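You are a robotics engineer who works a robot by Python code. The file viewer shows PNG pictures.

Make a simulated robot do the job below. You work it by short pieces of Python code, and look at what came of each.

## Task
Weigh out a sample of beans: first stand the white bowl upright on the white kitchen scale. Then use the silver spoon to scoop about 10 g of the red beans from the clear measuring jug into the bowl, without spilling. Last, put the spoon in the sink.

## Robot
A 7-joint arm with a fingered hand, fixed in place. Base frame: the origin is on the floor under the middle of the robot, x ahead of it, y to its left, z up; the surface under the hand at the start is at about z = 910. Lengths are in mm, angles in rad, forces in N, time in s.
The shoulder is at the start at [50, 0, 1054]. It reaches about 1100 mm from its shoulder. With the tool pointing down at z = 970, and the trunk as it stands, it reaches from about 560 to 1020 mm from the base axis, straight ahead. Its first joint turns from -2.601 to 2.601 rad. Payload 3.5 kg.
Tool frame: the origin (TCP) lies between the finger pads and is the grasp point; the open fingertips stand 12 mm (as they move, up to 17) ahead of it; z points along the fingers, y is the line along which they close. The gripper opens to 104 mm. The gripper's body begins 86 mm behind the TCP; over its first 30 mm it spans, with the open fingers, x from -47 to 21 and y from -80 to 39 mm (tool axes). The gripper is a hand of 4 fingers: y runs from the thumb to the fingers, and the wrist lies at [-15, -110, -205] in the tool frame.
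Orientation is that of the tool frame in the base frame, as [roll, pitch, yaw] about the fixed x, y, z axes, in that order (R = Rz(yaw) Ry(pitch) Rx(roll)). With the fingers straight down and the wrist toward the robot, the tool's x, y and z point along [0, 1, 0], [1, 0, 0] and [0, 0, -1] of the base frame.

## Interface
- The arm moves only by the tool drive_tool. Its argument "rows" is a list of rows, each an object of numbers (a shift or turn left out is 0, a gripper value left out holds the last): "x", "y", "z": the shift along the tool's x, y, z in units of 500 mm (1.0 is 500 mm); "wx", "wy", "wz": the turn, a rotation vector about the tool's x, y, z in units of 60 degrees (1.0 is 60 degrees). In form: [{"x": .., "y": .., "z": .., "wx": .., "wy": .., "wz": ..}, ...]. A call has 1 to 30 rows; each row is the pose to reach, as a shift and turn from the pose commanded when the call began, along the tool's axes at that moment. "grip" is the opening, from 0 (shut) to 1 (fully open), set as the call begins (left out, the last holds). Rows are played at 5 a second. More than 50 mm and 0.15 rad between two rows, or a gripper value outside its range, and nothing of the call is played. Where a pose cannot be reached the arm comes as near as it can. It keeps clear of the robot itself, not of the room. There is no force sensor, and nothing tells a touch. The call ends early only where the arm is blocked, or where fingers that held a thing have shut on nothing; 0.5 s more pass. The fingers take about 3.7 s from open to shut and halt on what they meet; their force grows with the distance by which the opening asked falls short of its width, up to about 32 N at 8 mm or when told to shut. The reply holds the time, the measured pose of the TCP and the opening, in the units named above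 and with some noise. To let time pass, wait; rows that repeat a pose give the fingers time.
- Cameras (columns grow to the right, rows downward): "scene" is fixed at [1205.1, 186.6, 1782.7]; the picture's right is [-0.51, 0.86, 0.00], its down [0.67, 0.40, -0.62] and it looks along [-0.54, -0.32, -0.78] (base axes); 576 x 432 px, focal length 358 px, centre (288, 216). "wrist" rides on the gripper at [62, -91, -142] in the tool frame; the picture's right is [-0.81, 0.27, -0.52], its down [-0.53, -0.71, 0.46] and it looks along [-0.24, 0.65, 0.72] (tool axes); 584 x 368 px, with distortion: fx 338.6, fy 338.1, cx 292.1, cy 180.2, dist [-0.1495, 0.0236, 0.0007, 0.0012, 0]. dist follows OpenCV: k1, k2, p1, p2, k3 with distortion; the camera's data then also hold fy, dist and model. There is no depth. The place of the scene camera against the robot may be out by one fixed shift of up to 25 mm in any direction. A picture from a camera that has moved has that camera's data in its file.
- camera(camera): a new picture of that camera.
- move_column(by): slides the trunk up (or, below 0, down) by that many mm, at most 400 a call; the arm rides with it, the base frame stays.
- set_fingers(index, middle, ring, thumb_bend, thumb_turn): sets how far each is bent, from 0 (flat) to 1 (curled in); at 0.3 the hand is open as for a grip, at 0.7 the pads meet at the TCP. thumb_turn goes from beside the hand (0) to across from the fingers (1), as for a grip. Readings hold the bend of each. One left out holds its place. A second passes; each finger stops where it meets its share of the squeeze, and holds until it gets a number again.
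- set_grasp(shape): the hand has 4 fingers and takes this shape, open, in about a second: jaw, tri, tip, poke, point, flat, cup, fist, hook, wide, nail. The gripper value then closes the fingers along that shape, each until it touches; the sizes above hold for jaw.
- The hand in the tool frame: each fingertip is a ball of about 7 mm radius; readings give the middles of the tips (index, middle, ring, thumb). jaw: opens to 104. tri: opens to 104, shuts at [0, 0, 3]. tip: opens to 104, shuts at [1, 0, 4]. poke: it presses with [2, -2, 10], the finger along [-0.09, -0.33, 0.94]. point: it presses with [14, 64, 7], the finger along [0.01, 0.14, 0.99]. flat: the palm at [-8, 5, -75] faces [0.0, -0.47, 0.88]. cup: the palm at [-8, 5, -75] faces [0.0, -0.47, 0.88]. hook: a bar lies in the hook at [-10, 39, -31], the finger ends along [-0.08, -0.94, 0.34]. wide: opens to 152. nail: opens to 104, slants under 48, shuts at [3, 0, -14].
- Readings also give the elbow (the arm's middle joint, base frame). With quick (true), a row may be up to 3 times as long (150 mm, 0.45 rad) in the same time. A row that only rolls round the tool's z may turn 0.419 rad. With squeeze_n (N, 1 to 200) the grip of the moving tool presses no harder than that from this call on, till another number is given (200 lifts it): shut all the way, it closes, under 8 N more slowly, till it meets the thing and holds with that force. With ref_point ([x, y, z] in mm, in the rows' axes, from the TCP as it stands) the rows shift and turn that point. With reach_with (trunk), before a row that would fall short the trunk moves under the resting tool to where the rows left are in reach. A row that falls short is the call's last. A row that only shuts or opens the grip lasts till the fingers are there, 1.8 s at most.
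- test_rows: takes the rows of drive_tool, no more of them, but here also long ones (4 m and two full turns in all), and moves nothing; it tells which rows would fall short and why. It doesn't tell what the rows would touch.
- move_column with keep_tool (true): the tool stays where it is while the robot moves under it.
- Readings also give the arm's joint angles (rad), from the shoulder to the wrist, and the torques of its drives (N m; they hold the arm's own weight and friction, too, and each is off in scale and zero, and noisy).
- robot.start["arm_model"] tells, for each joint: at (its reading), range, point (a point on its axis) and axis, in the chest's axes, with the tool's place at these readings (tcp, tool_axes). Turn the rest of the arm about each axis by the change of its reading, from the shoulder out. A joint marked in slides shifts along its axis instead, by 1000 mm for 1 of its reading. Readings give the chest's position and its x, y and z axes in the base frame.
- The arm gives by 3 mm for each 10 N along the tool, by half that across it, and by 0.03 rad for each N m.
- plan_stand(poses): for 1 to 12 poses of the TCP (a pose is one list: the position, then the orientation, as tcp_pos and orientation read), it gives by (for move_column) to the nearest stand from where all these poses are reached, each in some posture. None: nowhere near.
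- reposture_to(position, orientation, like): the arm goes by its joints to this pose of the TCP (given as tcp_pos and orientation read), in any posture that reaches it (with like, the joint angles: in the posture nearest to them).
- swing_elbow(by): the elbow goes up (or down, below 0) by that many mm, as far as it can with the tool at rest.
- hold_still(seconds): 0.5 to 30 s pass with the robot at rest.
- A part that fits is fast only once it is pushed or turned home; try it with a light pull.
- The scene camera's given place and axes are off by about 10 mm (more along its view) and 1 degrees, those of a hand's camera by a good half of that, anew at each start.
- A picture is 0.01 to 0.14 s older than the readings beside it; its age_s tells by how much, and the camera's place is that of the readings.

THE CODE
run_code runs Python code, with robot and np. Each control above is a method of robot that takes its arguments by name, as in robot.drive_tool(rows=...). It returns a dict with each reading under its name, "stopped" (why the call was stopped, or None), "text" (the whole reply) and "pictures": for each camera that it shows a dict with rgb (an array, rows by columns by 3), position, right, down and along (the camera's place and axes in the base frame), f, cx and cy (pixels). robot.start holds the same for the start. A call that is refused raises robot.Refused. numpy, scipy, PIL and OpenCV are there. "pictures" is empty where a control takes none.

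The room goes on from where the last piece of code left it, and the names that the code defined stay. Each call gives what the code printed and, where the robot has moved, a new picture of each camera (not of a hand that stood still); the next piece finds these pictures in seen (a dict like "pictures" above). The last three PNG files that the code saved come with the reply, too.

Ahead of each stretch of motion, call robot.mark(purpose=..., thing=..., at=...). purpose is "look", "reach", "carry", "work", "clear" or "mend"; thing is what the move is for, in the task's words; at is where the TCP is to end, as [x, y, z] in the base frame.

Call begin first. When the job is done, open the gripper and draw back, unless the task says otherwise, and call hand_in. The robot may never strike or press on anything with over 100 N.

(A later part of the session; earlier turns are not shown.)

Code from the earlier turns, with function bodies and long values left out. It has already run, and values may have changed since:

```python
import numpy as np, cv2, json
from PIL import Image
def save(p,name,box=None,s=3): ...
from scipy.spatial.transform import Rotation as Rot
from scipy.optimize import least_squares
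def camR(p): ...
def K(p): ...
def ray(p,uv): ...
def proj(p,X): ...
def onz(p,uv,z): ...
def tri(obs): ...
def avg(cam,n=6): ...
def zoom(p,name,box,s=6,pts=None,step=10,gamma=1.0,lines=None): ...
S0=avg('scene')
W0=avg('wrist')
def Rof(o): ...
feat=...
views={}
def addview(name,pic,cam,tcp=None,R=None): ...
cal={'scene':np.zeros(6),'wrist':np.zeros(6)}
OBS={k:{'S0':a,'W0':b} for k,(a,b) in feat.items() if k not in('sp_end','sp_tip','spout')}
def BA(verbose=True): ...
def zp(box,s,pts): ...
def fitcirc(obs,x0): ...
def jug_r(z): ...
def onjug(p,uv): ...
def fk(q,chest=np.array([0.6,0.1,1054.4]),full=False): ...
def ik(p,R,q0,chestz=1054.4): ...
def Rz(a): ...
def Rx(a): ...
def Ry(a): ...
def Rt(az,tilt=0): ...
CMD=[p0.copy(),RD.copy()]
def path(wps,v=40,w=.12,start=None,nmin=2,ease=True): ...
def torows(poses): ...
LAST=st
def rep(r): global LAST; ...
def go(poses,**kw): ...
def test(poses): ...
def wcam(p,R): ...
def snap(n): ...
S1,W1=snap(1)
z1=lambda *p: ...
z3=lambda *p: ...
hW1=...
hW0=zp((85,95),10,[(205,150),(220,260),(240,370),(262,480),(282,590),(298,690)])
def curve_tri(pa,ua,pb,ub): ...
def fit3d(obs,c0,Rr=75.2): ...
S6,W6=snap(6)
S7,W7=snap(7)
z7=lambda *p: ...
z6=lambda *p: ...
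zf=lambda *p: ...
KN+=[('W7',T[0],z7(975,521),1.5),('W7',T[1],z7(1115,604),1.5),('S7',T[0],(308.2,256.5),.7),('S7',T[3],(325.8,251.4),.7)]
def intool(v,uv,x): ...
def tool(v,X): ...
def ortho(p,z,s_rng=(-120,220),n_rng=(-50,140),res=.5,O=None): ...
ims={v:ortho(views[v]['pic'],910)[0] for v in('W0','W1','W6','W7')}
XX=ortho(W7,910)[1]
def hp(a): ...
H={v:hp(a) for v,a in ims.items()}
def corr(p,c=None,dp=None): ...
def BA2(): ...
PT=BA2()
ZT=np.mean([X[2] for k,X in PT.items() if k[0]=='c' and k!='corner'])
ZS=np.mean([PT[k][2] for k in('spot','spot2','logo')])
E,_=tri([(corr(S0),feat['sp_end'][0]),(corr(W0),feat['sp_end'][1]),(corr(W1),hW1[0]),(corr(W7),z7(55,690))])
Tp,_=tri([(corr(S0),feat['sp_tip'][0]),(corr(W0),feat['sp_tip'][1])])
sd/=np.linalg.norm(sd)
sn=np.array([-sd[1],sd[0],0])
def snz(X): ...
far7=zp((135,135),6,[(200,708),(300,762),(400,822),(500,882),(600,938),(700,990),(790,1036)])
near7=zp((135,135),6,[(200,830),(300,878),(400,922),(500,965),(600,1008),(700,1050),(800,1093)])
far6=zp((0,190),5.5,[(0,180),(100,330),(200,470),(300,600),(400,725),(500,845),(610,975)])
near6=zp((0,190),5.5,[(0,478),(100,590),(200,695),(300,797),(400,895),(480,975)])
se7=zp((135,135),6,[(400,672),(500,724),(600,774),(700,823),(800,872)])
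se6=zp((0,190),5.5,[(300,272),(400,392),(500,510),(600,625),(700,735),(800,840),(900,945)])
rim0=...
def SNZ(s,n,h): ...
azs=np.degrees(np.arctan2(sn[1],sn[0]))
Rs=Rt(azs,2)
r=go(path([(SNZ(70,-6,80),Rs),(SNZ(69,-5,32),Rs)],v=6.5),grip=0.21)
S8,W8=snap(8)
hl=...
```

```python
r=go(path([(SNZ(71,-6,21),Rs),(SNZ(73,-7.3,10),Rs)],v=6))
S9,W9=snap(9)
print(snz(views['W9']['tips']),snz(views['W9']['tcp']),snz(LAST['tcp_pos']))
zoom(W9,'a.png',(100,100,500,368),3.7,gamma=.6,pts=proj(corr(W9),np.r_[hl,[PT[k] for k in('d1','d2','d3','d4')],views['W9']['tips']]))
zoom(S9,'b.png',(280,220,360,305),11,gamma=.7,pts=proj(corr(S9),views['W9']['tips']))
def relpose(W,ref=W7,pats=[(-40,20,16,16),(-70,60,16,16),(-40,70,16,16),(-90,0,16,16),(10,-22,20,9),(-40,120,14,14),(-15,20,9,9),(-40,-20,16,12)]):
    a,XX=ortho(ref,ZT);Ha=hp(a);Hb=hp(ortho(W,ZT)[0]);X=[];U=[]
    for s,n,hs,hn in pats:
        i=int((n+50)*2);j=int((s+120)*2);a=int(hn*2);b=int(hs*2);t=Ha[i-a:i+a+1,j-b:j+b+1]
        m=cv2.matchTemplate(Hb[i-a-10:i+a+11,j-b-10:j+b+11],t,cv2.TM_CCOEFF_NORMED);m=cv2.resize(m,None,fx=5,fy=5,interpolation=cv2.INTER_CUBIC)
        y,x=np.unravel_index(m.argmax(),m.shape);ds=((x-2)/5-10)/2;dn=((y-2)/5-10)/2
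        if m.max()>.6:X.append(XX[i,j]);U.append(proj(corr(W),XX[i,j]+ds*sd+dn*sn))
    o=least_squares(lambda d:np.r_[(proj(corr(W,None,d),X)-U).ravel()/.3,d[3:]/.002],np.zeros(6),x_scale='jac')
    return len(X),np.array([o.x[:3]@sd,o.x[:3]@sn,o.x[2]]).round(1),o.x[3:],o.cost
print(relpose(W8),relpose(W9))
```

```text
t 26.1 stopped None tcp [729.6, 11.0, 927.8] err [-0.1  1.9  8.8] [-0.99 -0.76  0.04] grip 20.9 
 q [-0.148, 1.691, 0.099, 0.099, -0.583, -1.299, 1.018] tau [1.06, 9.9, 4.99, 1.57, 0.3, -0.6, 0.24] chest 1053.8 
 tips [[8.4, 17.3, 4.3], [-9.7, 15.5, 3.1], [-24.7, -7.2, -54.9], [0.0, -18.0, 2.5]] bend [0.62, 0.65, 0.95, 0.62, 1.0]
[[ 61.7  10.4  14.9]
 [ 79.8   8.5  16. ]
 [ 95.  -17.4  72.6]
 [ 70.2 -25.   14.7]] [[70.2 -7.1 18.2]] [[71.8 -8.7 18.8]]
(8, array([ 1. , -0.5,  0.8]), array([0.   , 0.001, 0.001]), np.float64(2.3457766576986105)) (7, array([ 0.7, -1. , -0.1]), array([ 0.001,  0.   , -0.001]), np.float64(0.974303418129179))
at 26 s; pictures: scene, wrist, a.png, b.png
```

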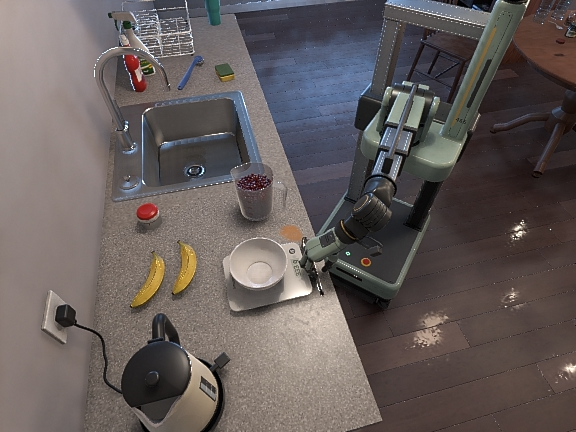

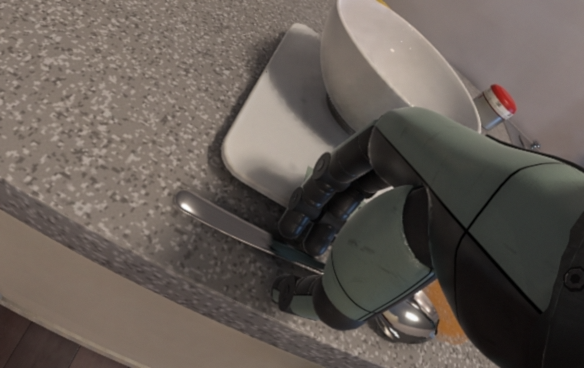

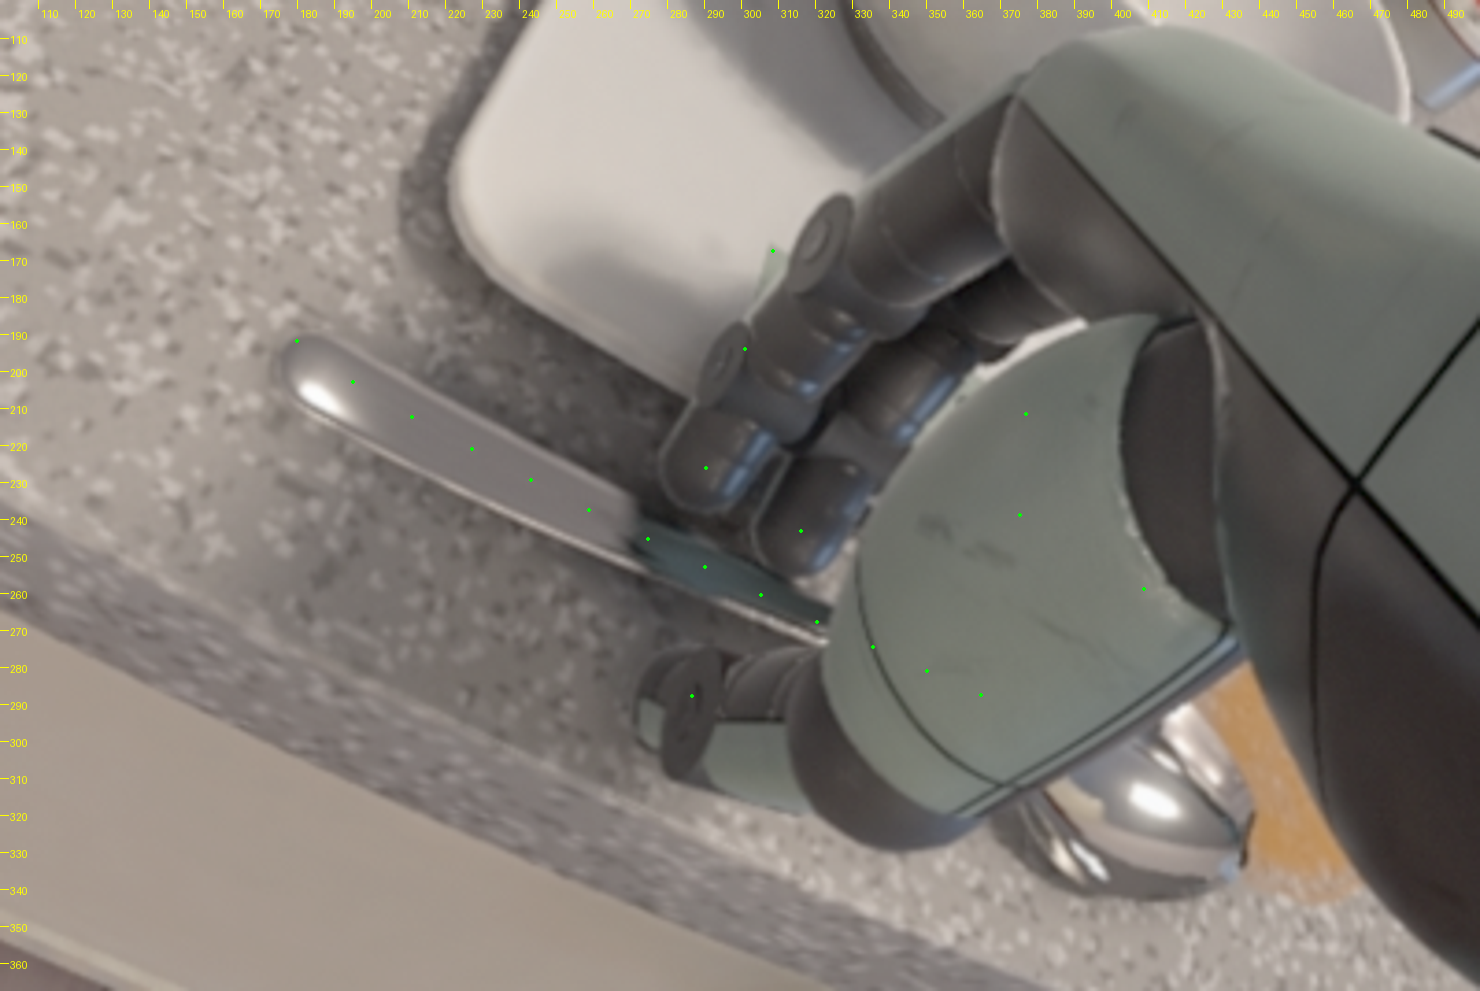

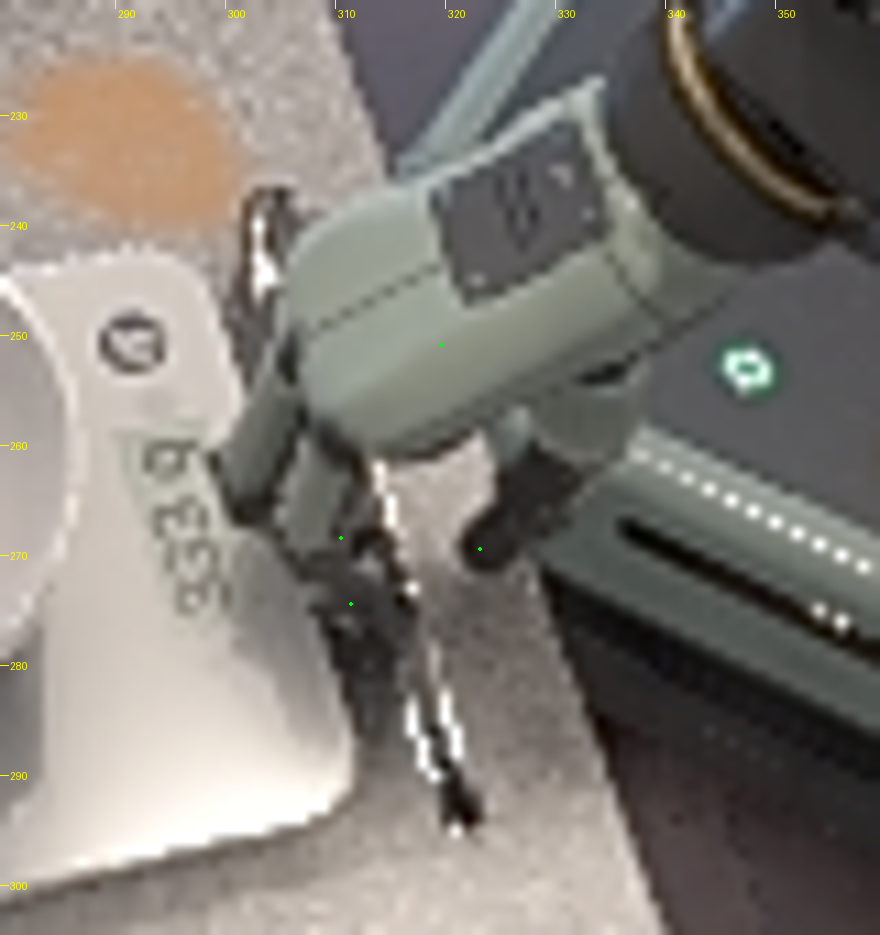

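```python
robot.mark(purpose='mend',thing='silver spoon',at=SNZ(72,-10.5,10.5).round().tolist())
r=go([(SNZ(*a),Rs) for a in [(72.5,-9.5,14),(72,-12.5,14.5),(72,-15.5,14.5),(72,-15.5,19),(72,-11.5,19.5),(72,-10.5,16.5),(72,-10.5,13),(72,-10.5,10.5)]])
S10,W10=snap(10)
print(snz(views['W10']['tips']),snz(views['W10']['tcp']),snz(LAST['tcp_pos']),relpose(W10))
zoom(W10,'a.png',(100,100,500,368),3.7,gamma=.6,pts=proj(corr(W10),np.r_[hl,[PT[k] for k in('d1','d2','d3','d4')],views['W10']['tips']]))
zoom(S10,'b.png',(280,220,360,305),11,gamma=.7,pts=proj(corr(S10),views['W10']['tips']))
```

```text
t 28.0 stopped None tcp [727.4, 11.7, 927.4] err [-0.8 -0.5  7.9] [-0.7  -0.65  0.04] grip 21.7 
 q [-0.152, 1.691, 0.099, 0.099, -0.583, -1.302, 1.019] tau [-0.86, 9.3, 2.84, -0.73, 0.76, -0.87, 0.12] chest 1053.9 
 tips [[9.1, 18.1, 4.0], [-9.5, 16.9, 3.1], [-24.7, -7.2, -54.9], [-0.1, -19.7, 2.7]] bend [0.62, 0.62, 0.95, 0.62, 1.0]
[[ 62.1   7.7  16.1]
 [ 80.7   6.5  17. ]
 [ 95.9 -20.6  73.6]
 [ 71.3 -30.1  15.4]] [[ 71.2 -10.6  19.2]] [[ 72.9 -10.7  18.4]] (7, array([-0.9, -0.8, -0.3]), array([0.001, 0.001, 0.   ]), np.float64(0.9691713927312696))
at 28 s; pictures: scene, wrist, a.png, b.png
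```

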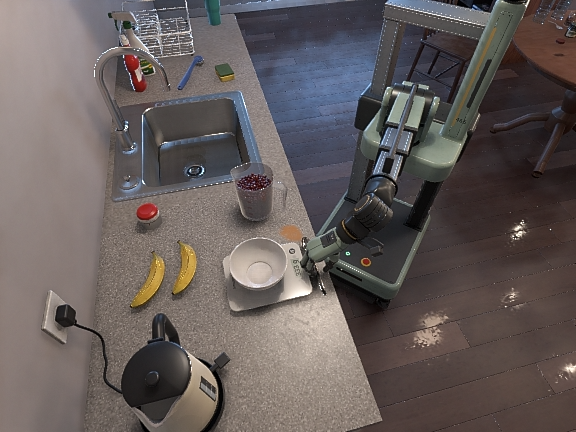

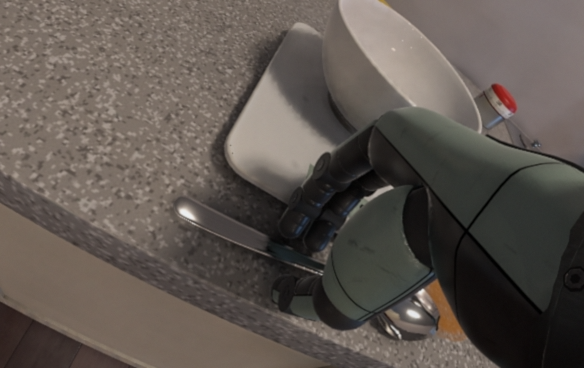

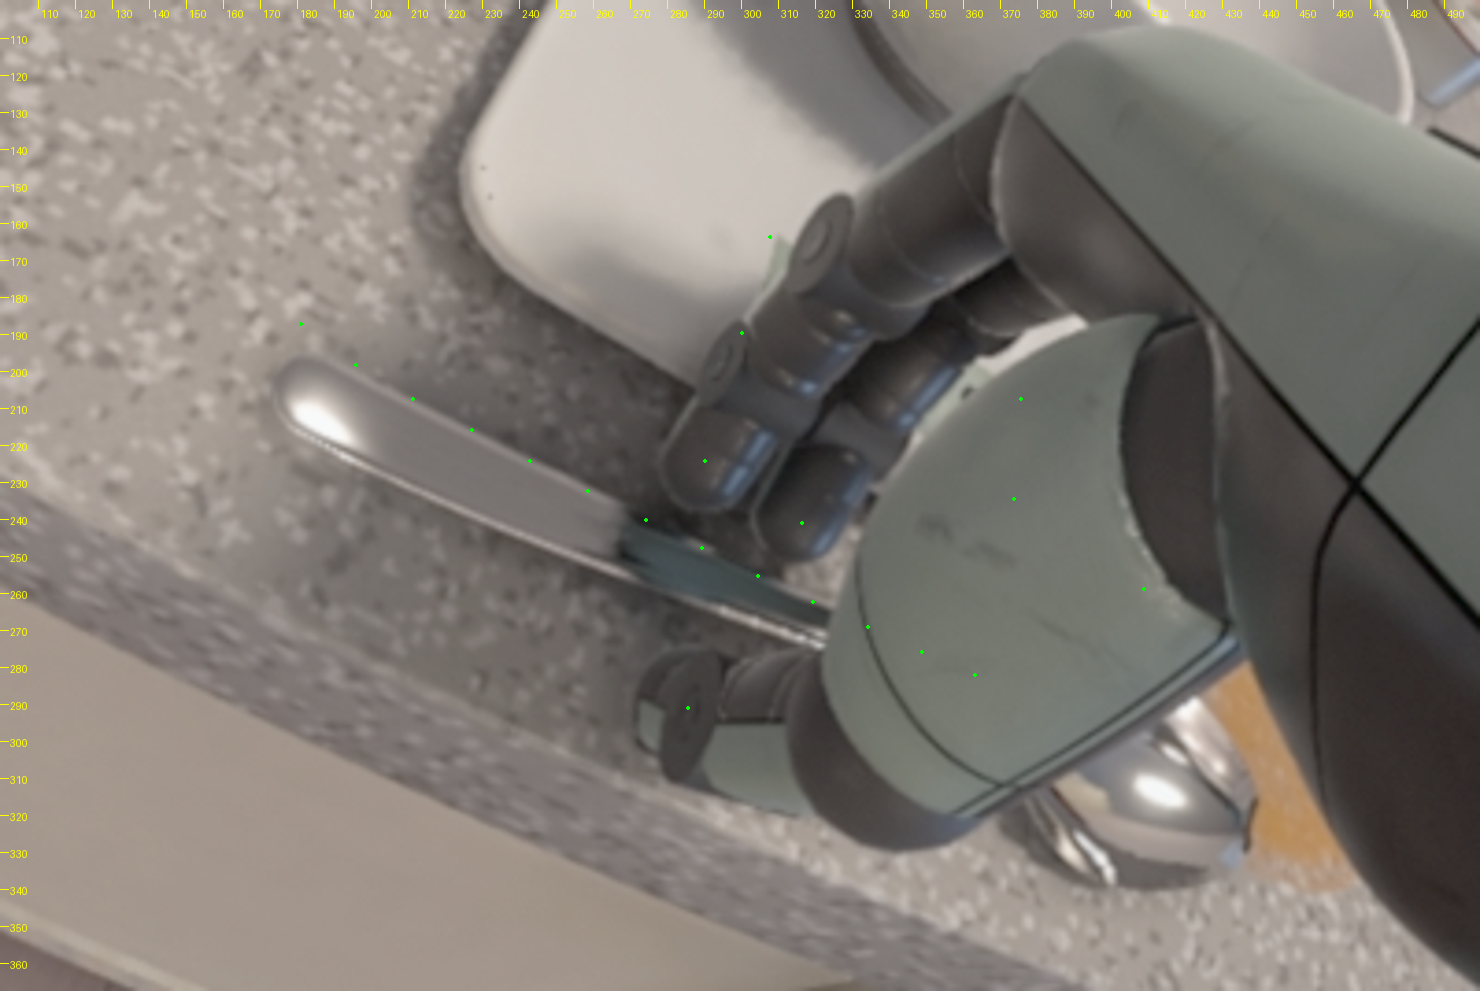

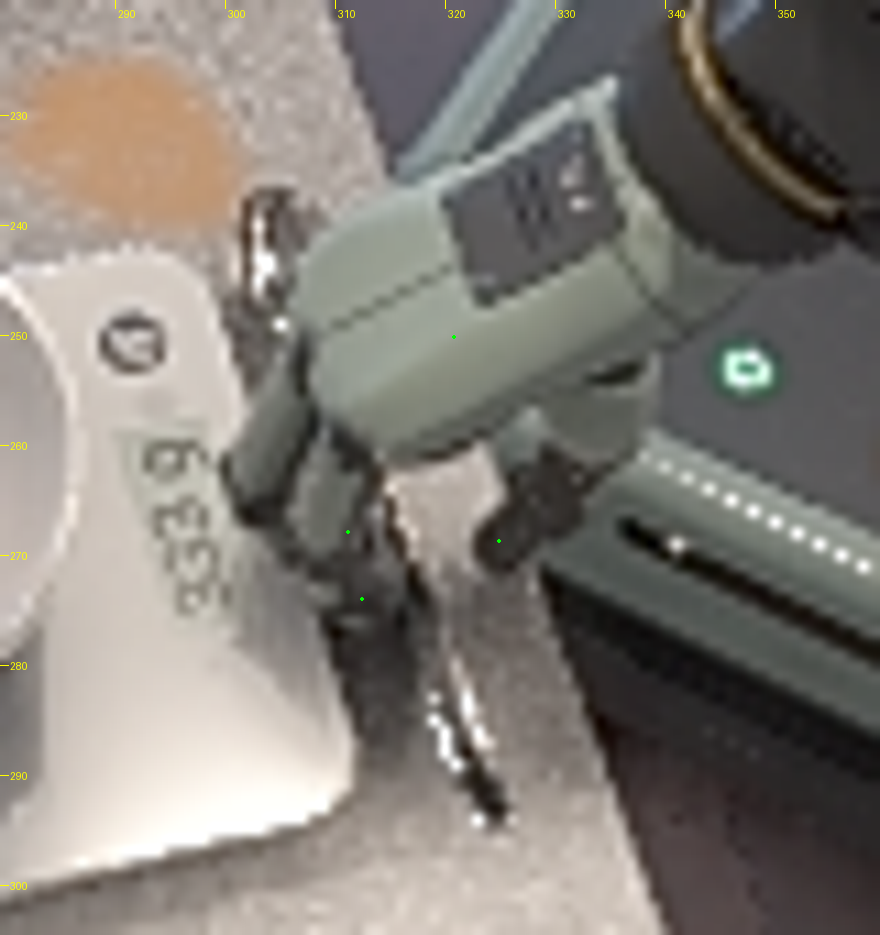

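```python
robot.mark(purpose='mend',thing='silver spoon',at=SNZ(72,-10,26).round().tolist())
r=go([(SNZ(*a),Rs) for a in [(72,-13,14.5),(72,-16,15),(72,-19,15),(72,-19,21),(72,-18,27),(72,-13,27),(72,-10,26)]])
S11,W11=snap(11)
print(snz(views['W11']['tips']),snz(views['W11']['tcp']),snz(LAST['tcp_pos']),relpose(W11))
zoom(W11,'a.png',(100,100,500,368),3.7,gamma=.6,pts=proj(corr(W11),np.r_[hl,[PT[k] for k in('d1','d2','d3','d4')],views['W11']['tips']]))
zoom(S11,'b.png',(280,220,360,305),11,gamma=.7,pts=proj(corr(S11),views['W11']['tips']))
```

```text
t 29.8 stopped None tcp [727.5, 11.4, 936.2] err [-1.1 -0.4  1.2] [-0.2  -0.18 -0.02] grip 21.1 
 q [-0.147, 1.71, 0.099, 0.099, -0.565, -1.323, 1.0] tau [-0.72, 19.82, 5.19, 1.15, -0.57, 0.65, 0.31] chest 1053.2 
 tips [[9.1, 18.1, 4.0], [-9.6, 17.7, 4.8], [-24.7, -7.2, -54.9], [-0.1, -19.7, 2.7]] bend [0.62, 0.62, 0.95, 0.62, 1.0]
[[ 59.5   8.3  23. ]
 [ 78.2   7.9  22.1]
 [ 93.4 -19.3  80.8]
 [ 68.7 -29.6  22.8]] [[ 68.6 -10.   26.2]] [[ 73.1 -10.4  27.2]] (7, array([ 2.5, -0.5,  1.4]), array([-0.   ,  0.001,  0.002]), np.float64(2.519296220924764))
at 30 s; pictures: scene, wrist, a.png, b.png
```

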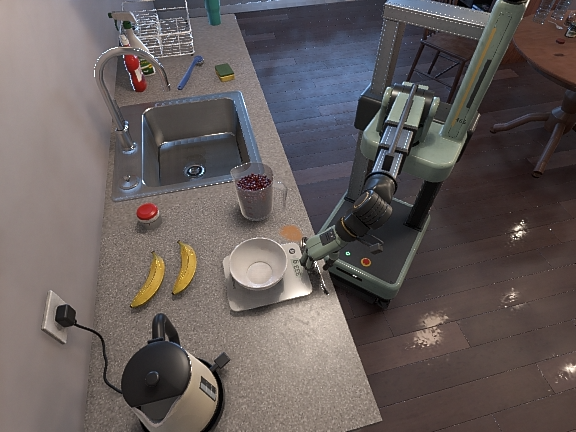

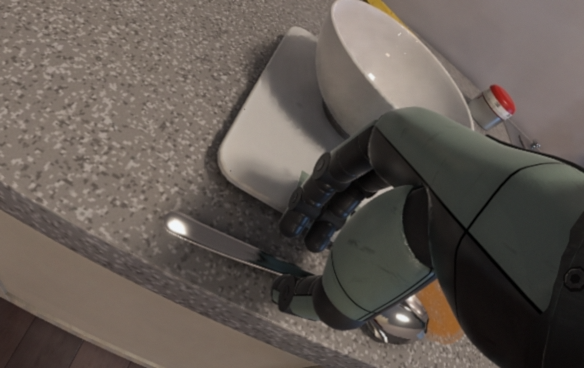

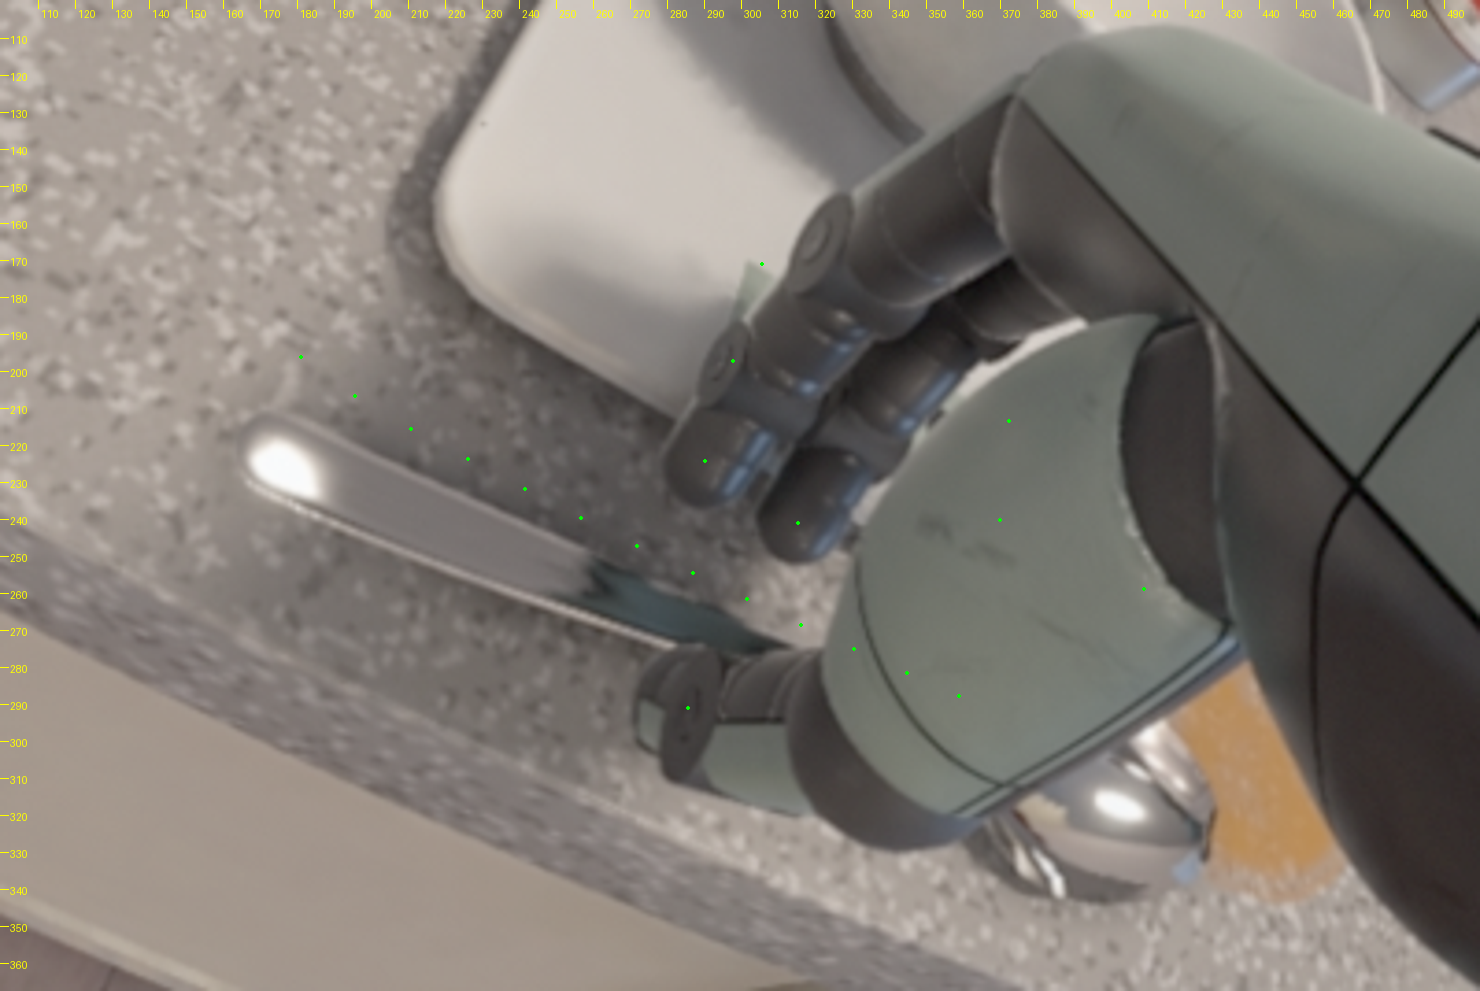

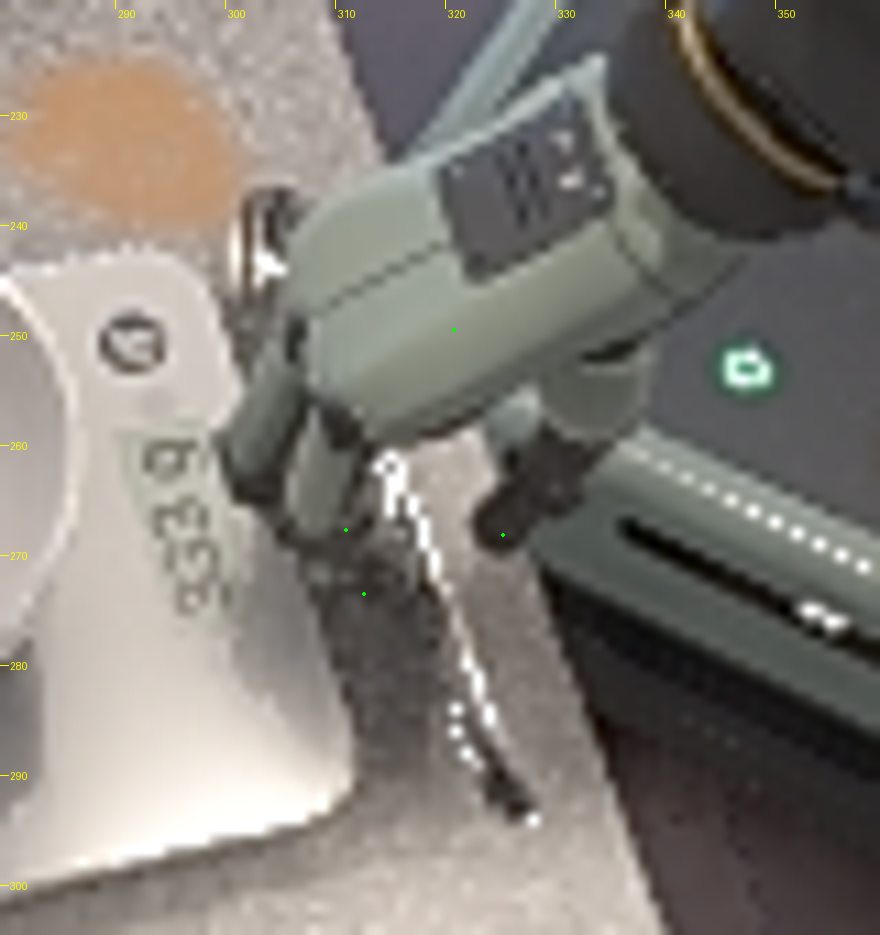

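```python
n_,d_,w_,c_=relpose(W11);W11['dp']=np.r_[d_[0]*sd+d_[1]*sn+[0,0,d_[2]],w_]
mid=zp((100,100),3.7,[(330,475),(450,525),(560,572),(660,613)])
a=snz(np.array([onz(corr(W11),u,ZT+h) for u,h in zip(mid,(1.5,3,4.6,6.5))]));print(a)
k=np.polyfit(a[:,0],a[:,1],1);print(np.degrees(k[0]),np.polyval(k,70))
Rs=Rt(azs+5.5,2)
robot.mark(purpose='reach',thing='silver spoon',at=SNZ(70,-8.8,10.5).round().tolist())
r=go(path([(SNZ(70.5,-8.3,19),Rs),(SNZ(70,-8.8,10),Rs)],v=6))
S12,W12=snap(12)
print(snz(views['W12']['tips']),snz(views['W12']['tcp']),snz(LAST['tcp_pos']),relpose(W12))
zoom(W12,'a.png',(100,100,500,368),3.7,gamma=.6,pts=proj(corr(W12),views['W12']['tips']))
zoom(S12,'b.png',(280,220,360,305),11,gamma=.7,pts=proj(corr(S12),views['W12']['tips']))
```

```text
[[ 15.2 -13.7   1.5]
 [ 34.5 -11.7   3. ]
 [ 52.8 -10.2   4.6]
 [ 69.9  -8.9   6.5]]
5.0040448029116575 -8.775633147113595
t 31.3 stopped None tcp [730.1, 12.3, 928.3] err [-0.8  0.   9.3] [-0.71 -0.8   0.21] grip 20.7 
 q [-0.136, 1.693, 0.096, 0.096, -0.541, -1.243, 0.92] tau [-0.22, 8.83, 5.1, 1.33, 0.55, -0.7, 0.29] chest 1053.1 
 tips [[9.1, 18.1, 4.0], [-9.6, 15.0, 2.0], [-24.7, -7.2, -54.9], [-0.1, -19.7, 2.7]] bend [0.62, 0.65, 0.95, 0.62, 1.0]
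[[ 58.    8.   15.3]
 [ 77.    6.7  17.1]
 [ 94.5 -16.9  72.7]
 [ 70.9 -28.7  14.6]] [[68.9 -9.3 18.3]] [[70.5 -9.3 19.3]] (7, array([ 0.7,  0.4, -0.2]), array([ 0.001,  0.   , -0.   ]), np.float64(0.26490116443723355))
at 31 s; pictures: scene, wrist, a.png, b.png
```

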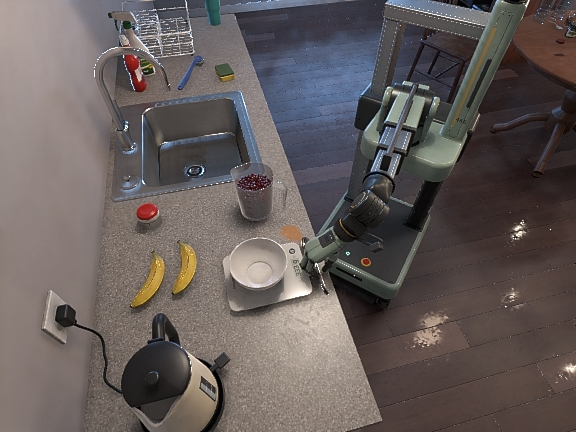

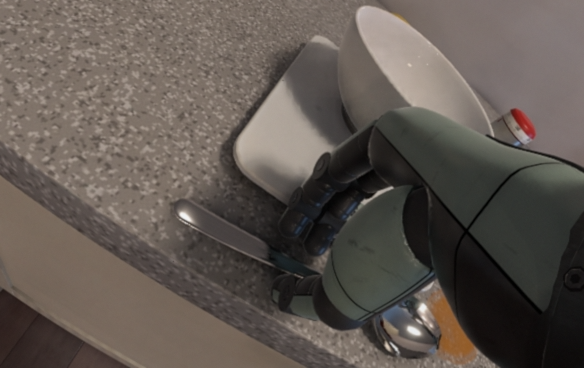

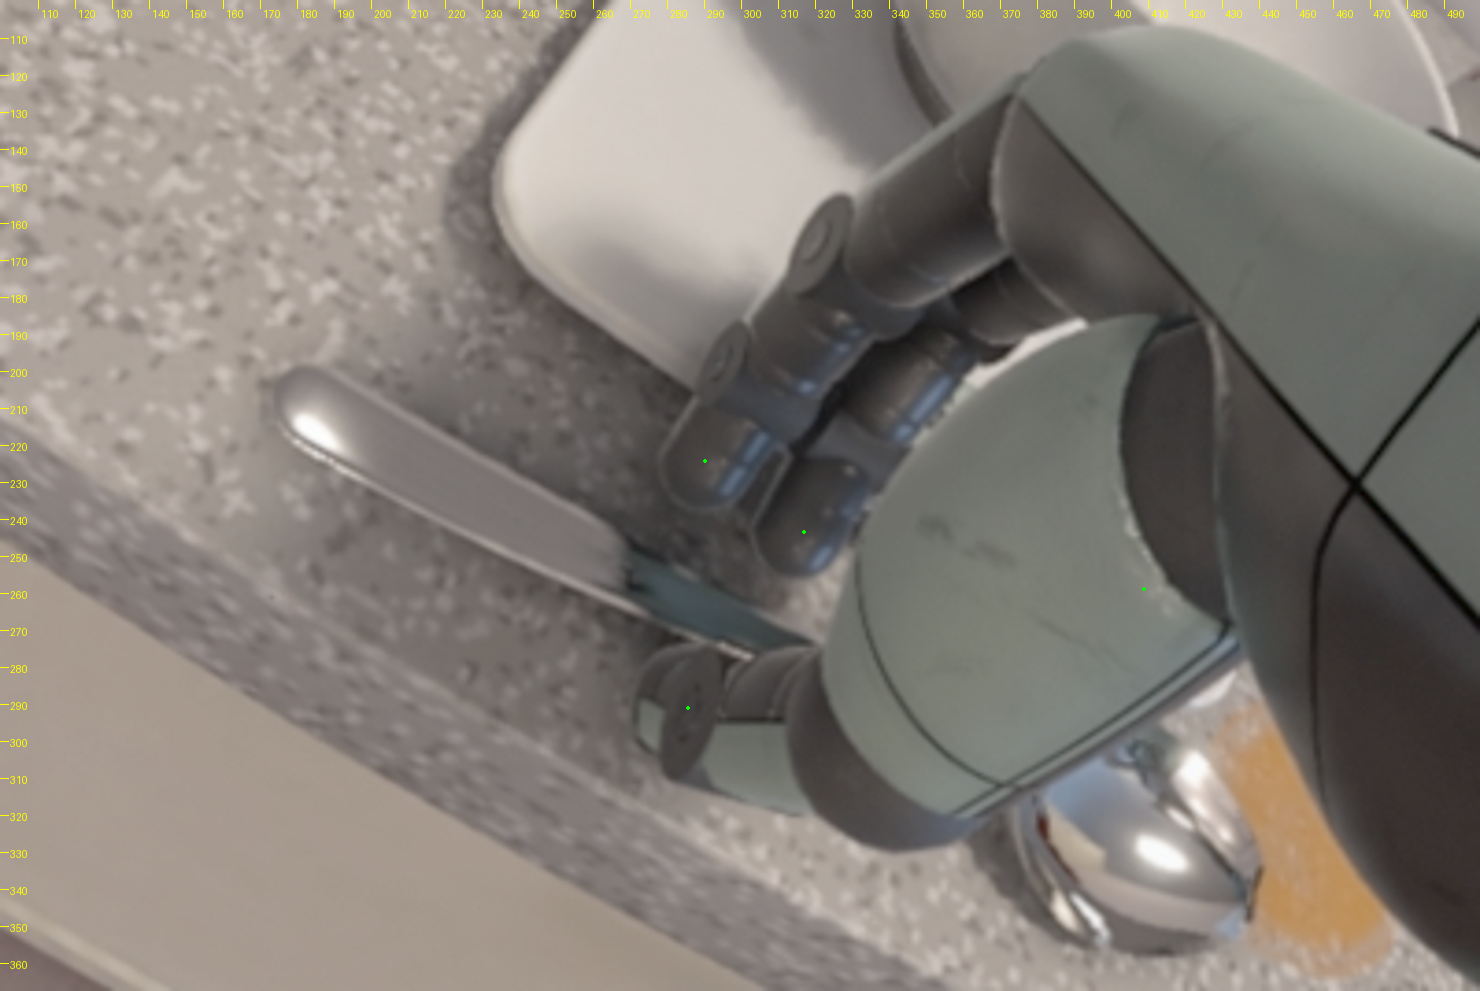

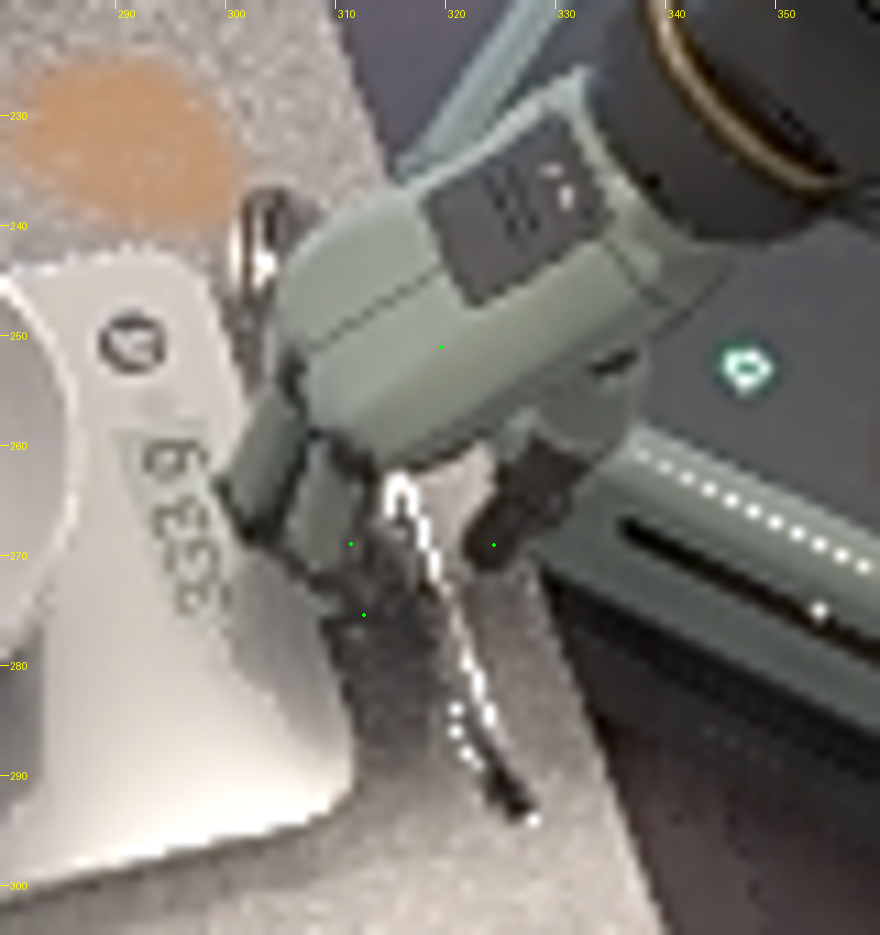

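```python
Rg=Rt(azs+9,2)@Ry(-5)
tm=np.array([-8.8,17.5,4.3]);ti=np.array([8.7,17.5,4.2]);tt=np.array([0,-18.8,2.6])
print('pitch check',(Rg@(tm-ti))[2])
def bytip(s,n,h,R): return (SNZ(s,n,h-1)-R@tm,R)
Rh=Rt(azs+7.5,2)@Ry(-2.5)
pp=[bytip(77,7,16,Rh),bytip(77,2.5,13.5,Rg),bytip(77,-1,12,Rg),bytip(77,-3.5,11.5,Rg),bytip(77,-2.5,9.7,Rg),bytip(77,-2.5,8.3,Rg)]
print(snz(pp[-1][0]+np.array([ti,tm,tt])@Rg.T))
assert (Rg@(tm-ti))[2]>0
robot.mark(purpose='mend',thing='silver spoon',at=pp[-1][0].round().tolist())
r=go(pp)
S13,W13=snap(13)
print(snz(views['W13']['tips']),snz(views['W13']['tcp']),snz(LAST['tcp_pos']),relpose(W13))
zoom(W13,'a.png',(100,100,500,368),3.7,gamma=.6,pts=proj(corr(W13),views['W13']['tips']))
zoom(S13,'b.png',(280,220,360,305),11,gamma=.7,pts=proj(corr(S13),views['W13']['tips']))
```

```text
pitch check 1.4247375876010047
[[ 59.8  -5.2   5.9]
 [ 77.   -2.5   7.3]
 [ 73.9 -39.8   7. ]]
t 33.0 stopped None tcp [722.5, 20.4, 922.2] err [ 0.7 -0.6  3. ] [-0.1  -0.33 -0.16] grip 21.2 
 q [-0.162, 1.688, 0.096, 0.096, -0.565, -1.281, 0.855] tau [0.6, 16.63, 2.69, 0.1, -0.21, -0.08, 0.1] chest 1054.0 
 tips [[8.9, 16.9, 4.7], [-8.5, 17.8, 3.6], [-24.7, -7.2, -54.9], [-0.1, -19.7, 2.7]] bend [0.62, 0.61, 0.95, 0.61, 1.0]
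[[ 58.7  -4.8   6.8]
 [ 75.6  -1.3   9.4]
 [ 91.  -26.7  67.9]
 [ 73.1 -39.6   8. ]] [[ 69.7 -20.4  11.5]] [[ 70.6 -20.4  13.2]] (7, array([-0.8, -0.2,  1.3]), array([-0.   ,  0.   , -0.001]), np.float64(0.4485767951390334))
at 33 s; pictures: scene, wrist, a.png, b.png
```

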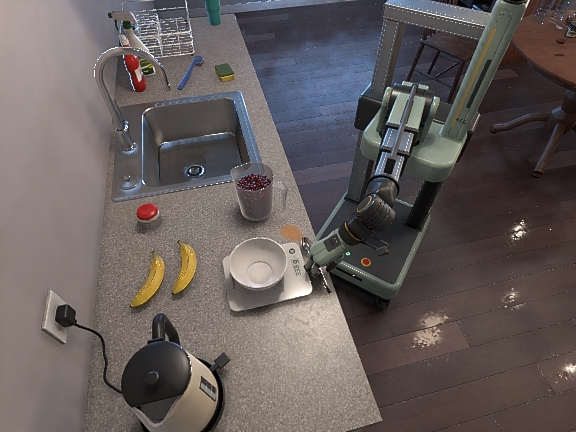

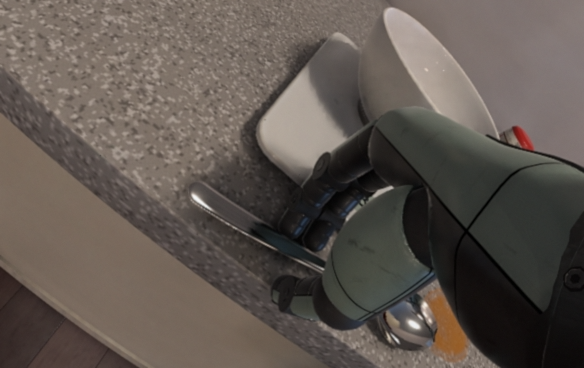

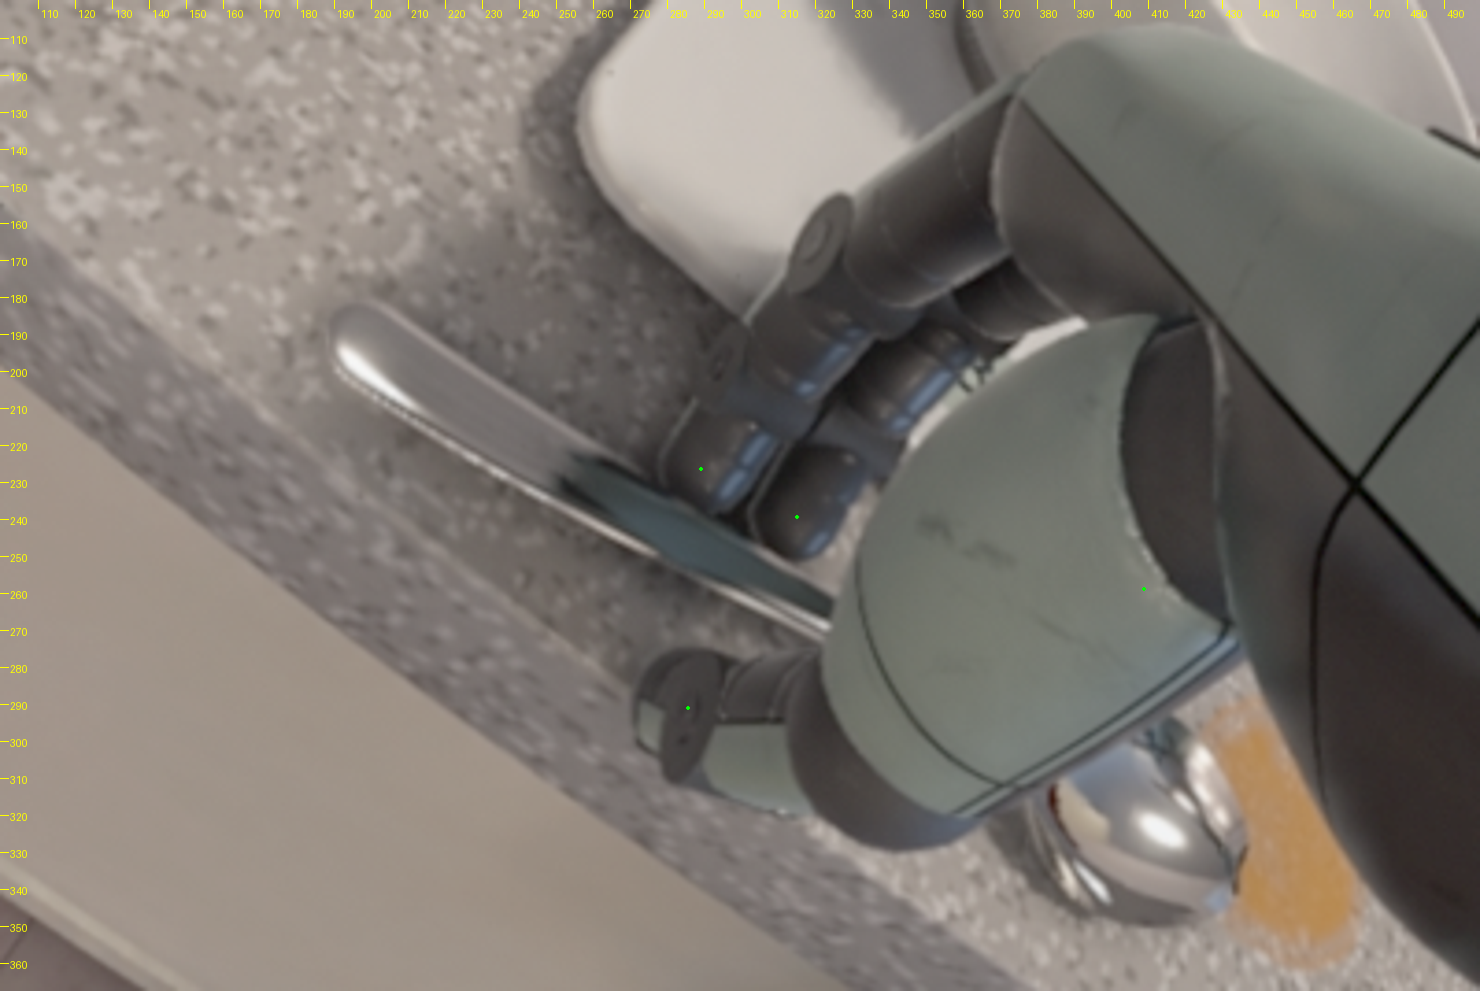

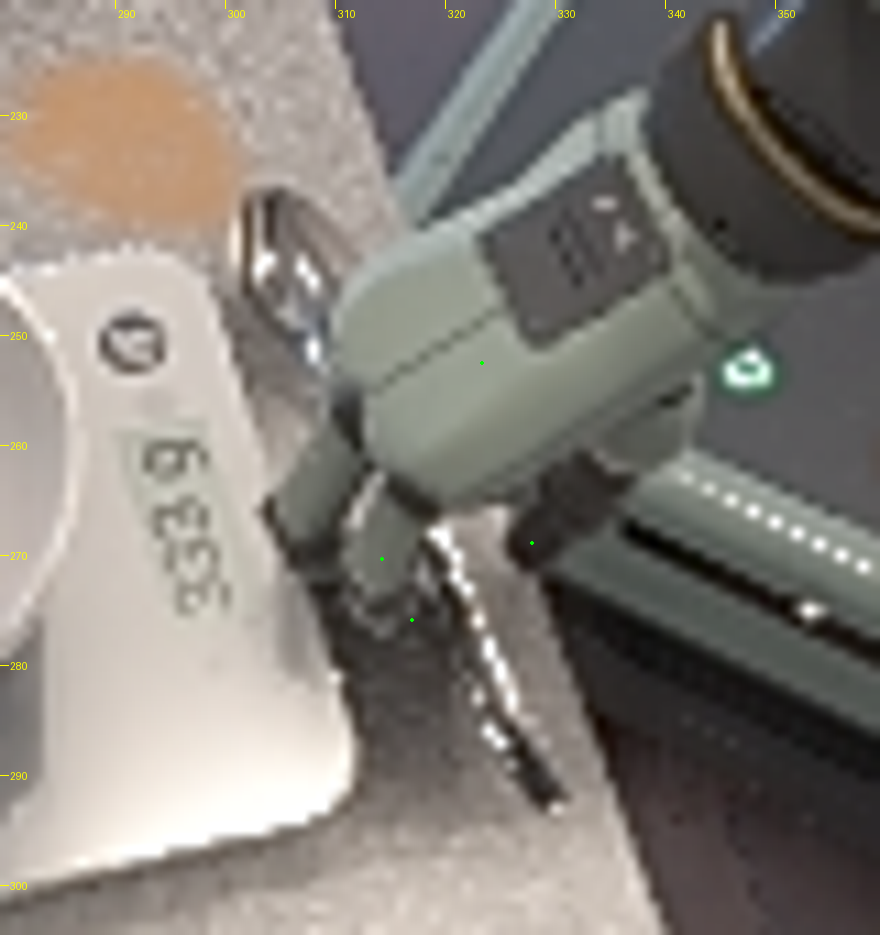

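```python
robot.mark(purpose='reach',thing='silver spoon',at=CMD[0].round().tolist())
r=go([tuple(CMD)],grip=0,squeeze_n=16)
S14,W14=snap(14)
print(snz(views['W14']['tips']),snz(views['W14']['tcp']),snz(LAST['tcp_pos']),relpose(W14))
zoom(W14,'a.png',(100,100,500,368),3.7,gamma=.6,pts=proj(corr(W14),views['W14']['tips']))
zoom(S14,'b.png',(280,220,360,305),11,gamma=.7,pts=proj(corr(S14),views['W14']['tips']))
```

```text
t 35.0 stopped None tcp [722.0, 20.5, 922.3] err [ 0.2 -0.5  3.1] [ 0.1  -0.26 -0.18] grip 3.9 
 q [-0.161, 1.689, 0.098, 0.096, -0.56, -1.286, 0.852] tau [-0.29, 16.87, 4.85, 0.6, -0.47, 0.16, 0.21] chest 1054.0 
 tips [[7.8, 3.1, 3.5], [-8.9, 2.8, 2.2], [-24.6, -6.0, -61.3], [1.0, -11.1, 2.5]] bend [0.71, 0.72, 0.99, 0.66, 1.0]
[[ 60.9 -17.5   8.1]
 [ 77.2 -15.4  10.8]
 [ 89.1 -24.9  75.1]
 [ 69.7 -30.6   9.2]] [[ 68.7 -19.6  12.2]] [[ 70.9 -20.8  13.3]] (7, array([ 0.5, -1.3,  0.8]), array([ 0.001,  0.   , -0.001]), np.float64(0.7471797647411221))
at 35 s; pictures: scene, wrist, a.png, b.png
```

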